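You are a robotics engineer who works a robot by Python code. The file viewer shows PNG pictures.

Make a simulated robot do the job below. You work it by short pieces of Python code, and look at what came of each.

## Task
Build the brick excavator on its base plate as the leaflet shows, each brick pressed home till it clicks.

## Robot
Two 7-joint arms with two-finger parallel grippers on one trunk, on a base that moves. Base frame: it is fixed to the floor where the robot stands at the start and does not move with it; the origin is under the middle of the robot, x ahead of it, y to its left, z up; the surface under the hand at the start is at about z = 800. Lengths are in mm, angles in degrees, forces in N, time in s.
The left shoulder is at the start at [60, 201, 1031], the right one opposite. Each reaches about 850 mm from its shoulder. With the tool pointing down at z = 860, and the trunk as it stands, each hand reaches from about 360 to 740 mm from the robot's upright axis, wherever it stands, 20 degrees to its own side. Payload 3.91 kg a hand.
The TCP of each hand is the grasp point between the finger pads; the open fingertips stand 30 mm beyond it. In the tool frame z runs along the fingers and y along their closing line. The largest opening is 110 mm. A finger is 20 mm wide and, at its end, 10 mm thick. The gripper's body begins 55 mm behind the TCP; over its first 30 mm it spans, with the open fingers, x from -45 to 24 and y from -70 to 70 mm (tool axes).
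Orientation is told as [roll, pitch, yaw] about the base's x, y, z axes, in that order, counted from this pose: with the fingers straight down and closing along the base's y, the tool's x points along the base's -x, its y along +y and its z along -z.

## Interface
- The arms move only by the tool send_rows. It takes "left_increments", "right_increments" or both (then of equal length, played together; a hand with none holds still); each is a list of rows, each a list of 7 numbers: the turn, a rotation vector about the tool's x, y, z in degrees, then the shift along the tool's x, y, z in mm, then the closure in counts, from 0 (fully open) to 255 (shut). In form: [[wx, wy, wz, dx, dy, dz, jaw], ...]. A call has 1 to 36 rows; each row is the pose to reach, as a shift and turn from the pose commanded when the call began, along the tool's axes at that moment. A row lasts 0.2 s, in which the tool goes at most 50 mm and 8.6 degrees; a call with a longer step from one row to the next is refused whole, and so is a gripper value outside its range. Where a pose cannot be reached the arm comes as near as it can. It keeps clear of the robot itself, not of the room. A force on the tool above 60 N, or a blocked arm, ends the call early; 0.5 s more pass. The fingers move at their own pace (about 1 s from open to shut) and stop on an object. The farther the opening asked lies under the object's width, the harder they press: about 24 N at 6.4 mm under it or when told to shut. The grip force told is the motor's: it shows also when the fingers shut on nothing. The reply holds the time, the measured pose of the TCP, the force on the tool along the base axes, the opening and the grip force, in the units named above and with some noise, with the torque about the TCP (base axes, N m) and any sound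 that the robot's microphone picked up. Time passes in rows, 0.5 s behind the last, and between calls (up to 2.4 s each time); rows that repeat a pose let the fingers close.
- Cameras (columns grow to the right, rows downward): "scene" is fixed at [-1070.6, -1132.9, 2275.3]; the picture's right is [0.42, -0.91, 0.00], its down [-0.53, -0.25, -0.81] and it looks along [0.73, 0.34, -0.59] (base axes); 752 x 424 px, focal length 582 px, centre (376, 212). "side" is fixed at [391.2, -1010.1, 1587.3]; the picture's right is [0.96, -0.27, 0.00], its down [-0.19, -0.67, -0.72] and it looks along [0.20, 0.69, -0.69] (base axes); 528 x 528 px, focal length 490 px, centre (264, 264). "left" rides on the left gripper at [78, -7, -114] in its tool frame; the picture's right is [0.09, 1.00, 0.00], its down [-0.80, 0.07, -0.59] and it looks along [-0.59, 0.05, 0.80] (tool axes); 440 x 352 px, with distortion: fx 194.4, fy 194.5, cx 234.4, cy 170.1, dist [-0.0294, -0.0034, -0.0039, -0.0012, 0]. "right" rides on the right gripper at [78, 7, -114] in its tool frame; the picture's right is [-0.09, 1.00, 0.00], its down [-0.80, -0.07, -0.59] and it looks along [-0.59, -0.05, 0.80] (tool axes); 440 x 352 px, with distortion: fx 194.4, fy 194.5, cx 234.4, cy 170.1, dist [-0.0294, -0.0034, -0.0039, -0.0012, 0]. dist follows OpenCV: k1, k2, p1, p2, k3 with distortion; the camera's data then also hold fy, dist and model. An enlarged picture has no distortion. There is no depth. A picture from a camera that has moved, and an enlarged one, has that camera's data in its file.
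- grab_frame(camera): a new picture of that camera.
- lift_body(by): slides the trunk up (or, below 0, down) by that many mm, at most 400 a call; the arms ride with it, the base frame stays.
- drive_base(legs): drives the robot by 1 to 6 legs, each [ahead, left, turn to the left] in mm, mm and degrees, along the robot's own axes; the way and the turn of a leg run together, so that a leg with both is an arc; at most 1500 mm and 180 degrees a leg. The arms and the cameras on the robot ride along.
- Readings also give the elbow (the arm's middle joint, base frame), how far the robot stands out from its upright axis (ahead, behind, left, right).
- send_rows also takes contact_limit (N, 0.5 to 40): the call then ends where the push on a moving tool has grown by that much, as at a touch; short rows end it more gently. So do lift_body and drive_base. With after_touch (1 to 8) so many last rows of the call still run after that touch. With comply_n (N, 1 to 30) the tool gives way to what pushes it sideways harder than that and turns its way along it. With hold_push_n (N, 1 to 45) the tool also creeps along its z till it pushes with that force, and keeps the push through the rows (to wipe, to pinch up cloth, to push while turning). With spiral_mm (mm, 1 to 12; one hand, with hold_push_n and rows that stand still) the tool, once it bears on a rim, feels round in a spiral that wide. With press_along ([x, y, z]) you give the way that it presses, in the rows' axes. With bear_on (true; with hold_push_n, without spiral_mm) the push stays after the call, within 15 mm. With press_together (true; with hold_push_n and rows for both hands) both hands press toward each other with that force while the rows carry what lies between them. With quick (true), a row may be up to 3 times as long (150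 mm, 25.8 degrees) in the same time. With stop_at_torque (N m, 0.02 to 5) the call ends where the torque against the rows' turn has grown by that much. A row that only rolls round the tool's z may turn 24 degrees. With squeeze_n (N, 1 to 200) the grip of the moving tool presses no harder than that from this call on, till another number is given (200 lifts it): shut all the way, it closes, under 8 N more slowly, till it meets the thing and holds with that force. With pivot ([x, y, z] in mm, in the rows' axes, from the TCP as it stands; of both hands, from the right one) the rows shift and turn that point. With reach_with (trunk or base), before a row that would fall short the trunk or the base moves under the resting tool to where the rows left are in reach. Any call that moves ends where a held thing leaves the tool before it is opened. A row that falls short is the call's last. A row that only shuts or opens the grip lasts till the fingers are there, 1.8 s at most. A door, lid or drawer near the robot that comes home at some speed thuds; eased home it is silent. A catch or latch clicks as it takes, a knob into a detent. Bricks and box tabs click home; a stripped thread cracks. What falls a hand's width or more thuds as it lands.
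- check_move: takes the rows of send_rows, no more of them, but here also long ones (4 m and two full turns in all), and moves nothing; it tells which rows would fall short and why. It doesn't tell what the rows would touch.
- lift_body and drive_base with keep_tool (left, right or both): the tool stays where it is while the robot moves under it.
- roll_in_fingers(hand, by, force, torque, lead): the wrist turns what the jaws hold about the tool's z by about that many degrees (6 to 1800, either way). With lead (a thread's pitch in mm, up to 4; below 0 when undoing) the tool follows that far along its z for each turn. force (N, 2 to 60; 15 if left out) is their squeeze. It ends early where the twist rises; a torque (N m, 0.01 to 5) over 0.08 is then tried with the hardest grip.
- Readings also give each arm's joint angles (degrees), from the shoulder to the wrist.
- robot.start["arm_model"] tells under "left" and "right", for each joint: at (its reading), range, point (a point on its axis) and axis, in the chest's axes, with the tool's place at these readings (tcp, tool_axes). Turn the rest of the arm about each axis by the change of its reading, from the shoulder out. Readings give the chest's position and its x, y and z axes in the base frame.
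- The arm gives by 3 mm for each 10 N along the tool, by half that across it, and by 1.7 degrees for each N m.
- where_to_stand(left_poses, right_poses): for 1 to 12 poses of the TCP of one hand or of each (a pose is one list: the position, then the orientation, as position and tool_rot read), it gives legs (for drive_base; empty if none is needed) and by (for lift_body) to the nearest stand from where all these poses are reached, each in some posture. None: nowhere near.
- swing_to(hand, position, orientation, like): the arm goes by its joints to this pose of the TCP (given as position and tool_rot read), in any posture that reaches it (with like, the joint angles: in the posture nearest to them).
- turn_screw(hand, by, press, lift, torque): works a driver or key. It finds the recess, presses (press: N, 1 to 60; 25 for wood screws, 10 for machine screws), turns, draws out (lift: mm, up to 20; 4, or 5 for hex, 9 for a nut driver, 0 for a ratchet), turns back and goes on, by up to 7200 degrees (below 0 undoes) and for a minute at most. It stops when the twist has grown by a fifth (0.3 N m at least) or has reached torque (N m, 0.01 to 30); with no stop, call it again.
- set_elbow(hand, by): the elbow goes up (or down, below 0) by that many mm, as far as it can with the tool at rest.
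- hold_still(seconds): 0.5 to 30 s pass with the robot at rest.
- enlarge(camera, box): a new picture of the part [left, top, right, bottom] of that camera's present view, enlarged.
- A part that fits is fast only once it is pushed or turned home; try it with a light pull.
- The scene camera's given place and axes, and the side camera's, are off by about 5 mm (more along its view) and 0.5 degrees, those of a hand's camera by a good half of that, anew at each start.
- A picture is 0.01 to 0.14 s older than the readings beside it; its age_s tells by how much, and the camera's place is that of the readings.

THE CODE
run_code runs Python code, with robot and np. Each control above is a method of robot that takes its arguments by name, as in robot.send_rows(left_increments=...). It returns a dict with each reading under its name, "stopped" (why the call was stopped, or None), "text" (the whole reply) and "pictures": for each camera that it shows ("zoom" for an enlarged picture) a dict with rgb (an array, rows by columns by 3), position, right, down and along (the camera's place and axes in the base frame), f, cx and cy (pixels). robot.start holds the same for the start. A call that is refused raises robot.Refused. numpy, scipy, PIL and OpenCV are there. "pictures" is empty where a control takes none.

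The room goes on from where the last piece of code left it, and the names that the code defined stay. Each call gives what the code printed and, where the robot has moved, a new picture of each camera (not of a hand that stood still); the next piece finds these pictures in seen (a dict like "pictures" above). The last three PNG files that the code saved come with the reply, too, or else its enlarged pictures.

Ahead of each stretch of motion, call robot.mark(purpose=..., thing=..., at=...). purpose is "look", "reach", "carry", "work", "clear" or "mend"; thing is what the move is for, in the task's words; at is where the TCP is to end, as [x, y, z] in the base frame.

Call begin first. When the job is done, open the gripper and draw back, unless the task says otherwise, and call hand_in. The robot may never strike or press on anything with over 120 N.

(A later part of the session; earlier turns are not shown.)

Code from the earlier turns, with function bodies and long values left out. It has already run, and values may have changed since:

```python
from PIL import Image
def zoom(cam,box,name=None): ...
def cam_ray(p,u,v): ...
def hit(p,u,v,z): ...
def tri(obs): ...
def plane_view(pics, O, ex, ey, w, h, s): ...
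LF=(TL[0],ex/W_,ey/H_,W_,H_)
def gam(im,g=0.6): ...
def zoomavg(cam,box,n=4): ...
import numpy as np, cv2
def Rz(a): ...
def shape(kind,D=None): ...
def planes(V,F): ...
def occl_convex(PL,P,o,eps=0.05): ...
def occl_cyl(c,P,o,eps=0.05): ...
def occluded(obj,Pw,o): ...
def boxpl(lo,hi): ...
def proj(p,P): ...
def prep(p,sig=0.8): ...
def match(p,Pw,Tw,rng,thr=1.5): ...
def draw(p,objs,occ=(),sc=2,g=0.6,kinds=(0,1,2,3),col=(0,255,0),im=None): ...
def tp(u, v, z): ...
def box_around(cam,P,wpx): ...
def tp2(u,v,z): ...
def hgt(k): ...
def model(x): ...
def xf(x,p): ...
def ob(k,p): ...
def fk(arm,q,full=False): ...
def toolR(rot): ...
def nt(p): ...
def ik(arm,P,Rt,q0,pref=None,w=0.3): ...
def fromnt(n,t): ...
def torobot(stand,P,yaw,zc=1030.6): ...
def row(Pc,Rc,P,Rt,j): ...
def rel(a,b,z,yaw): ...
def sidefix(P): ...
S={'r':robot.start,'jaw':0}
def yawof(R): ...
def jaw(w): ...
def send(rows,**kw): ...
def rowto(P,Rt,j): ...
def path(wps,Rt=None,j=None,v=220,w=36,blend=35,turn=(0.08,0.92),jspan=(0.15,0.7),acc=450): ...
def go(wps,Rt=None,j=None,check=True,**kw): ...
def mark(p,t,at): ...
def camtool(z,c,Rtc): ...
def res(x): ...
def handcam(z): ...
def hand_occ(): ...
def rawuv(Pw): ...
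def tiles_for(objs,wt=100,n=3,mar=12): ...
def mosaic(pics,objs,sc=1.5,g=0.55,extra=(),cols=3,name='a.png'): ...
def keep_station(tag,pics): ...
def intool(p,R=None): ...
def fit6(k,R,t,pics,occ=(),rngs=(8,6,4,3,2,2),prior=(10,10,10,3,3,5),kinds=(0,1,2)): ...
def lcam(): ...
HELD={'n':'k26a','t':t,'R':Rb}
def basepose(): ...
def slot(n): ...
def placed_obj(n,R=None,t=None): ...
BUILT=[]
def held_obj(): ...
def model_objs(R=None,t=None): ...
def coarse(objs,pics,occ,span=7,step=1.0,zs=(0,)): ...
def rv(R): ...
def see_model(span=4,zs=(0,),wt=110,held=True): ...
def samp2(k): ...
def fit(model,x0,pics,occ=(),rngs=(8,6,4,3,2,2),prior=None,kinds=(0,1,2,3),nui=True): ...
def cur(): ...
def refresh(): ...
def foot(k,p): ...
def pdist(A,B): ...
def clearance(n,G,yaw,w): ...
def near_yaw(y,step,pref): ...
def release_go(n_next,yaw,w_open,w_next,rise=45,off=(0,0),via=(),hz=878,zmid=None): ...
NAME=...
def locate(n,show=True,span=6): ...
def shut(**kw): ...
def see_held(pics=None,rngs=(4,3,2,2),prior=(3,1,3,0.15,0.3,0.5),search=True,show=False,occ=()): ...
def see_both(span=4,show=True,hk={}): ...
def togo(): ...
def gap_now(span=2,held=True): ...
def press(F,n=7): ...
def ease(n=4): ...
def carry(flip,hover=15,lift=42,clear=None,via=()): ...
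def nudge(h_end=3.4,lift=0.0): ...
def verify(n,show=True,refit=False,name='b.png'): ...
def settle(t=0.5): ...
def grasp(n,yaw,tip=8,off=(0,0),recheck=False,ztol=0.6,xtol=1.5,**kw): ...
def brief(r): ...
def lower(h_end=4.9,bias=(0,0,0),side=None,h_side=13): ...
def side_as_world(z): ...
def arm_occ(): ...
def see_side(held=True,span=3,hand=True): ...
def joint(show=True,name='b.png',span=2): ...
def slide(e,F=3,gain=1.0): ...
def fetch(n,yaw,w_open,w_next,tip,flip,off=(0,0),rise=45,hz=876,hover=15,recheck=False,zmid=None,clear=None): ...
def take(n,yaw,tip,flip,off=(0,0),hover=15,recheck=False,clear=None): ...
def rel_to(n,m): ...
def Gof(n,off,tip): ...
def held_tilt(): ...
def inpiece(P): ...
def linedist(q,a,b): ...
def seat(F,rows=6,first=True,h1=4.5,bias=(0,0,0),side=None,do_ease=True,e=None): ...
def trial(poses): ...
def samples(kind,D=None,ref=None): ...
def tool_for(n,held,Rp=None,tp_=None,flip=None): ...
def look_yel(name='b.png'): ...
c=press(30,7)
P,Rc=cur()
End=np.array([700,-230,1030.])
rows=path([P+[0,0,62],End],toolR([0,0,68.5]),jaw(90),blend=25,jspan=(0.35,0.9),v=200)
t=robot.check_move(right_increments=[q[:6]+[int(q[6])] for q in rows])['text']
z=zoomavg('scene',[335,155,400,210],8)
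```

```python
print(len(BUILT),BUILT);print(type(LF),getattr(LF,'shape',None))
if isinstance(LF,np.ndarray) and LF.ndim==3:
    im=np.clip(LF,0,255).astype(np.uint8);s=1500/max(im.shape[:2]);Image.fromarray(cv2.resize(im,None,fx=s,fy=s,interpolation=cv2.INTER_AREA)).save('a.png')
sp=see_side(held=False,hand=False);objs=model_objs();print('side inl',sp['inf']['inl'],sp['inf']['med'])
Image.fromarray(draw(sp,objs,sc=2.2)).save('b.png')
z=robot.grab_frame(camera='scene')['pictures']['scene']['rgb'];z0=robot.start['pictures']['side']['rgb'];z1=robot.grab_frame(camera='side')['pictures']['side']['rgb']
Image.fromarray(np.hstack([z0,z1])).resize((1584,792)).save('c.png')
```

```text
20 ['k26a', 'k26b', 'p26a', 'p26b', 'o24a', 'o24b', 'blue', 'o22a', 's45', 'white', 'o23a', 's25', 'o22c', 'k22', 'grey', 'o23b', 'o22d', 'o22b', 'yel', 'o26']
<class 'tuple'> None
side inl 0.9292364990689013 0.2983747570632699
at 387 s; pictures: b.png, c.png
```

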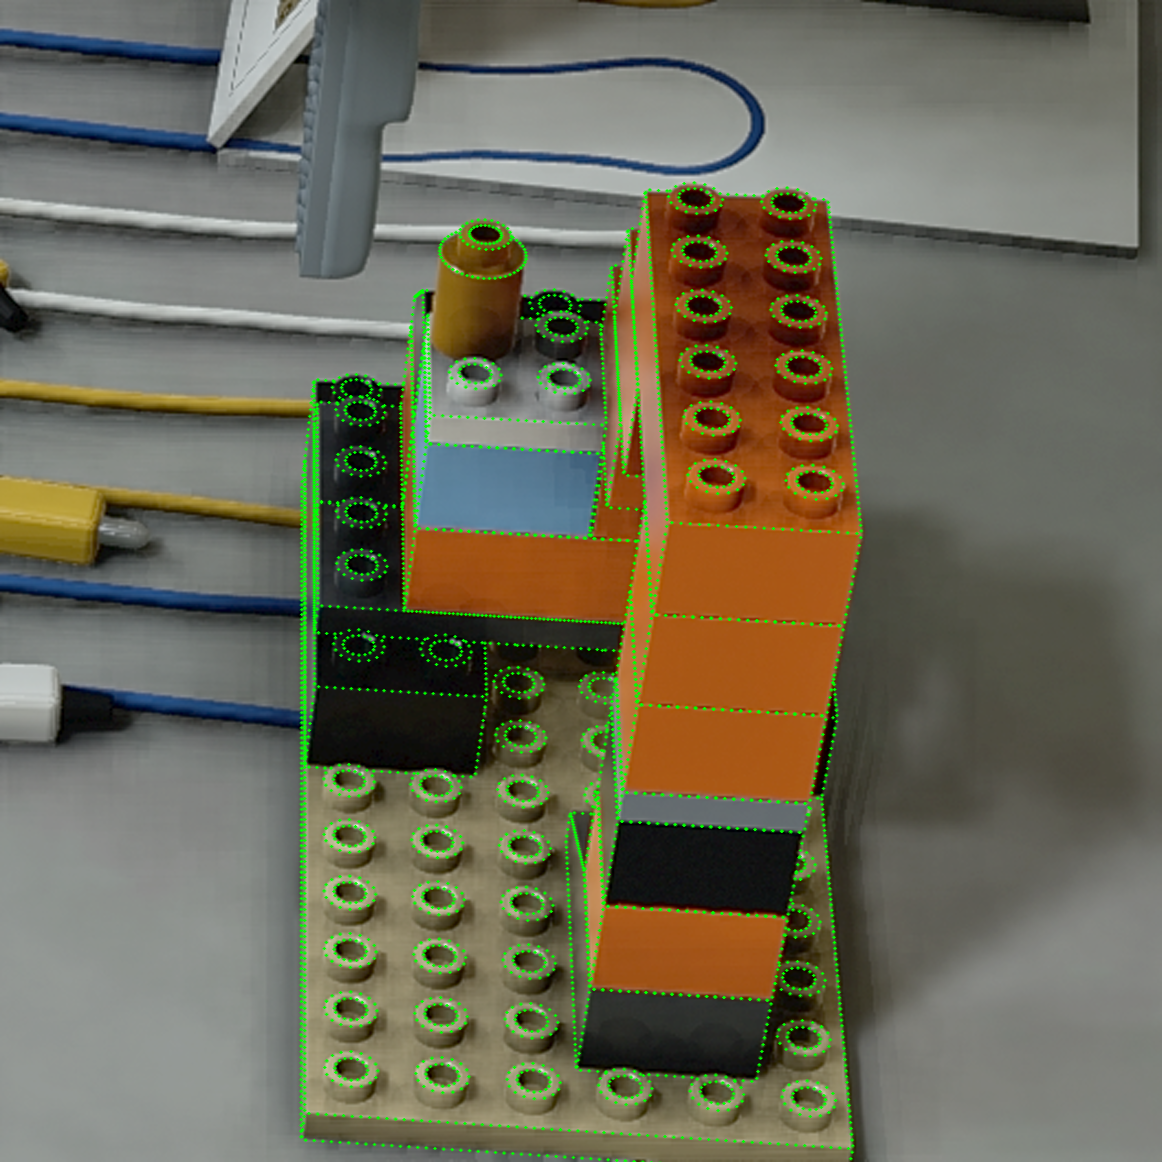

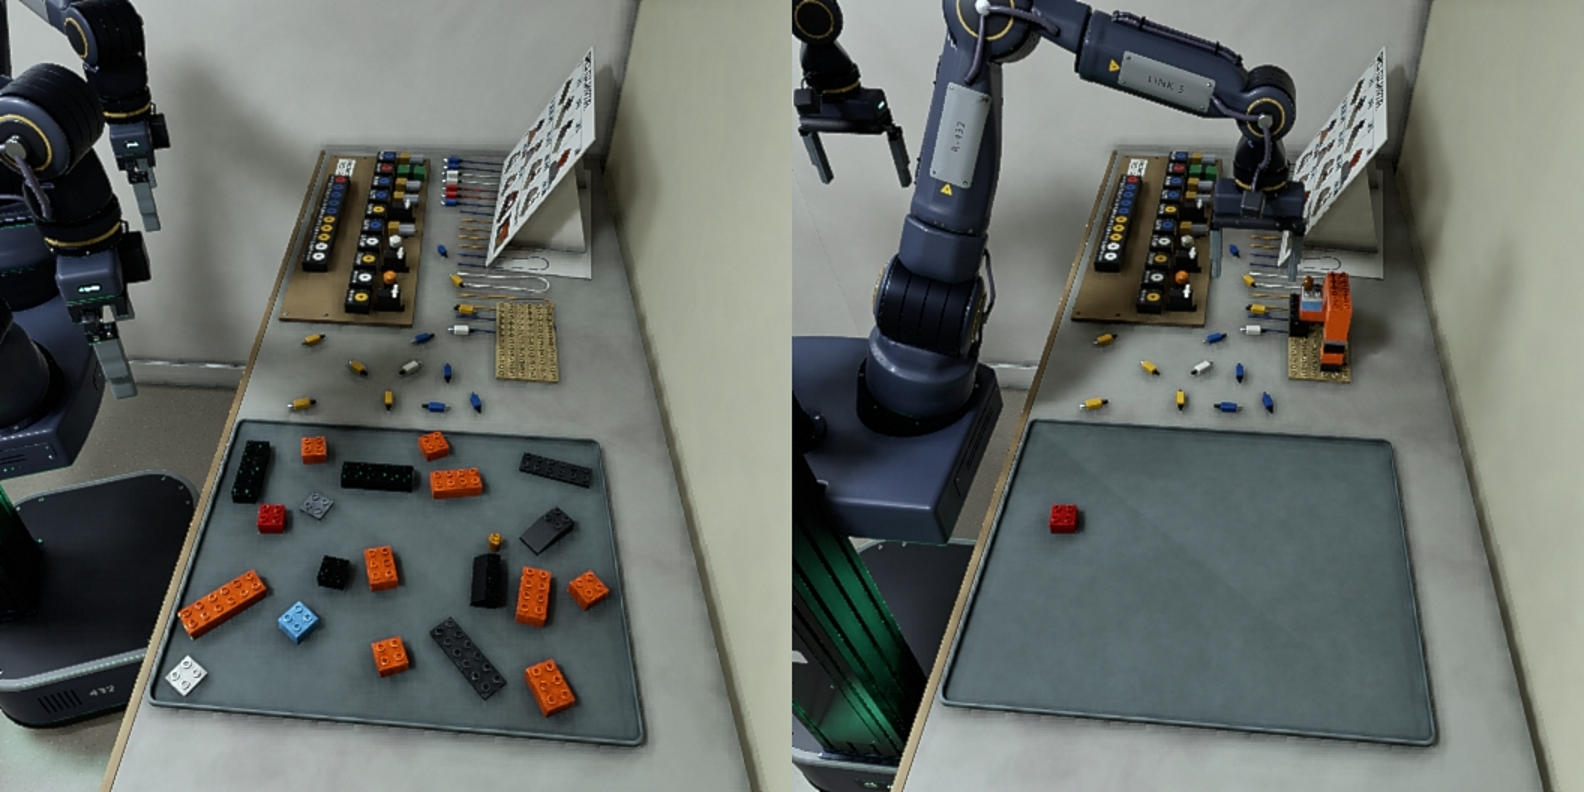

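```python
z=zoomavg('scene',[296,128,346,182],8);Image.fromarray(cv2.resize(gam(z['rgb'],0.8),None,fx=2,fy=2,interpolation=cv2.INTER_CUBIC)).save('a.png')
import os,glob
print(sorted(glob.glob('*.png'),key=os.path.getmtime)[:40])
```

```text
['leaf.png', 'tray.png', 'b.png', 'c.png', 'a.png']
at 387 s; pictures: a.png
```

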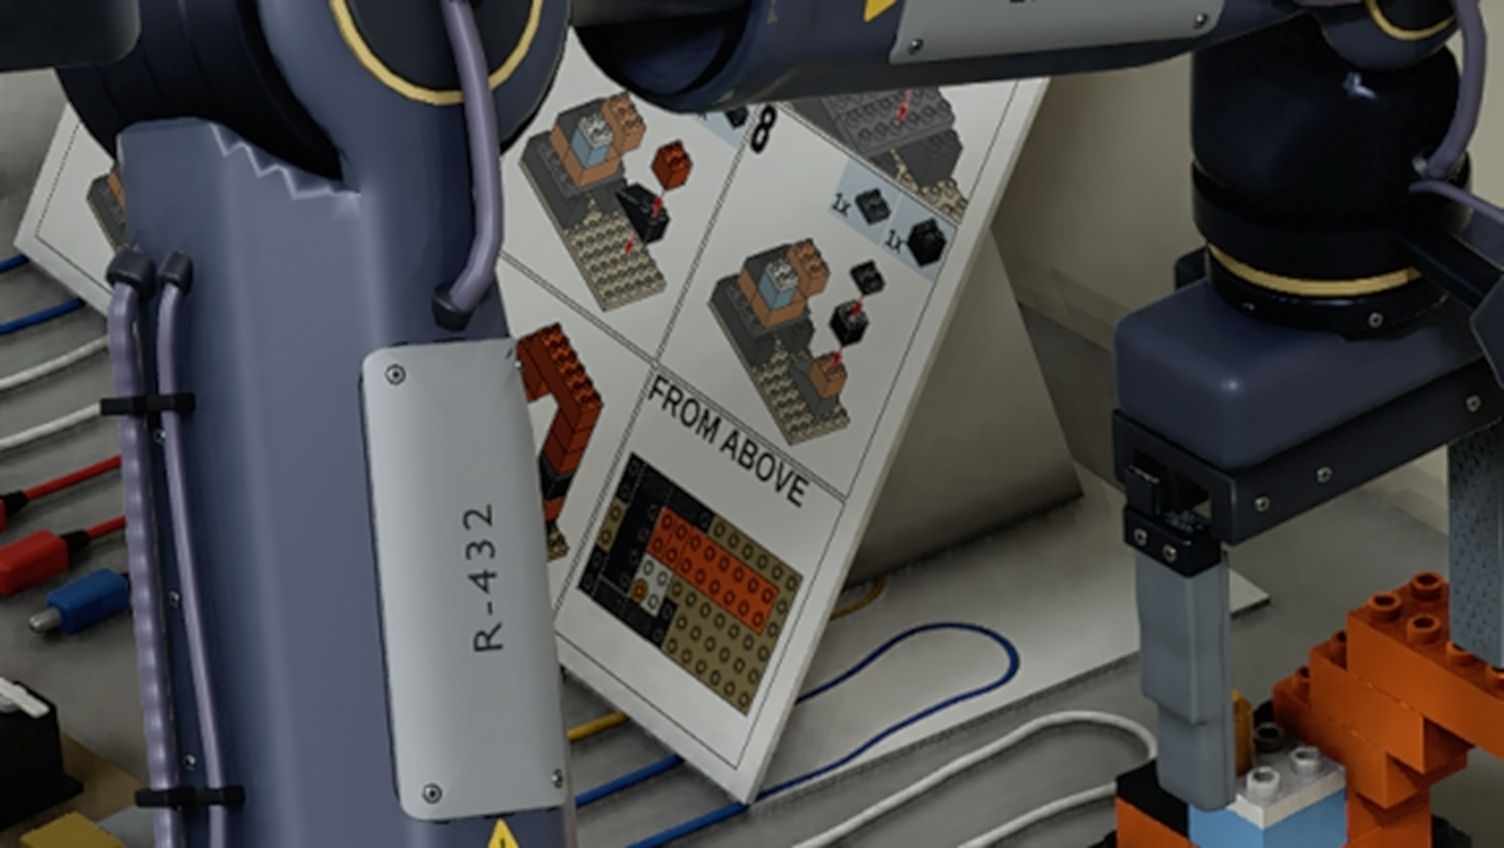

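Request:
hand_in()

```text
Handed in.
```

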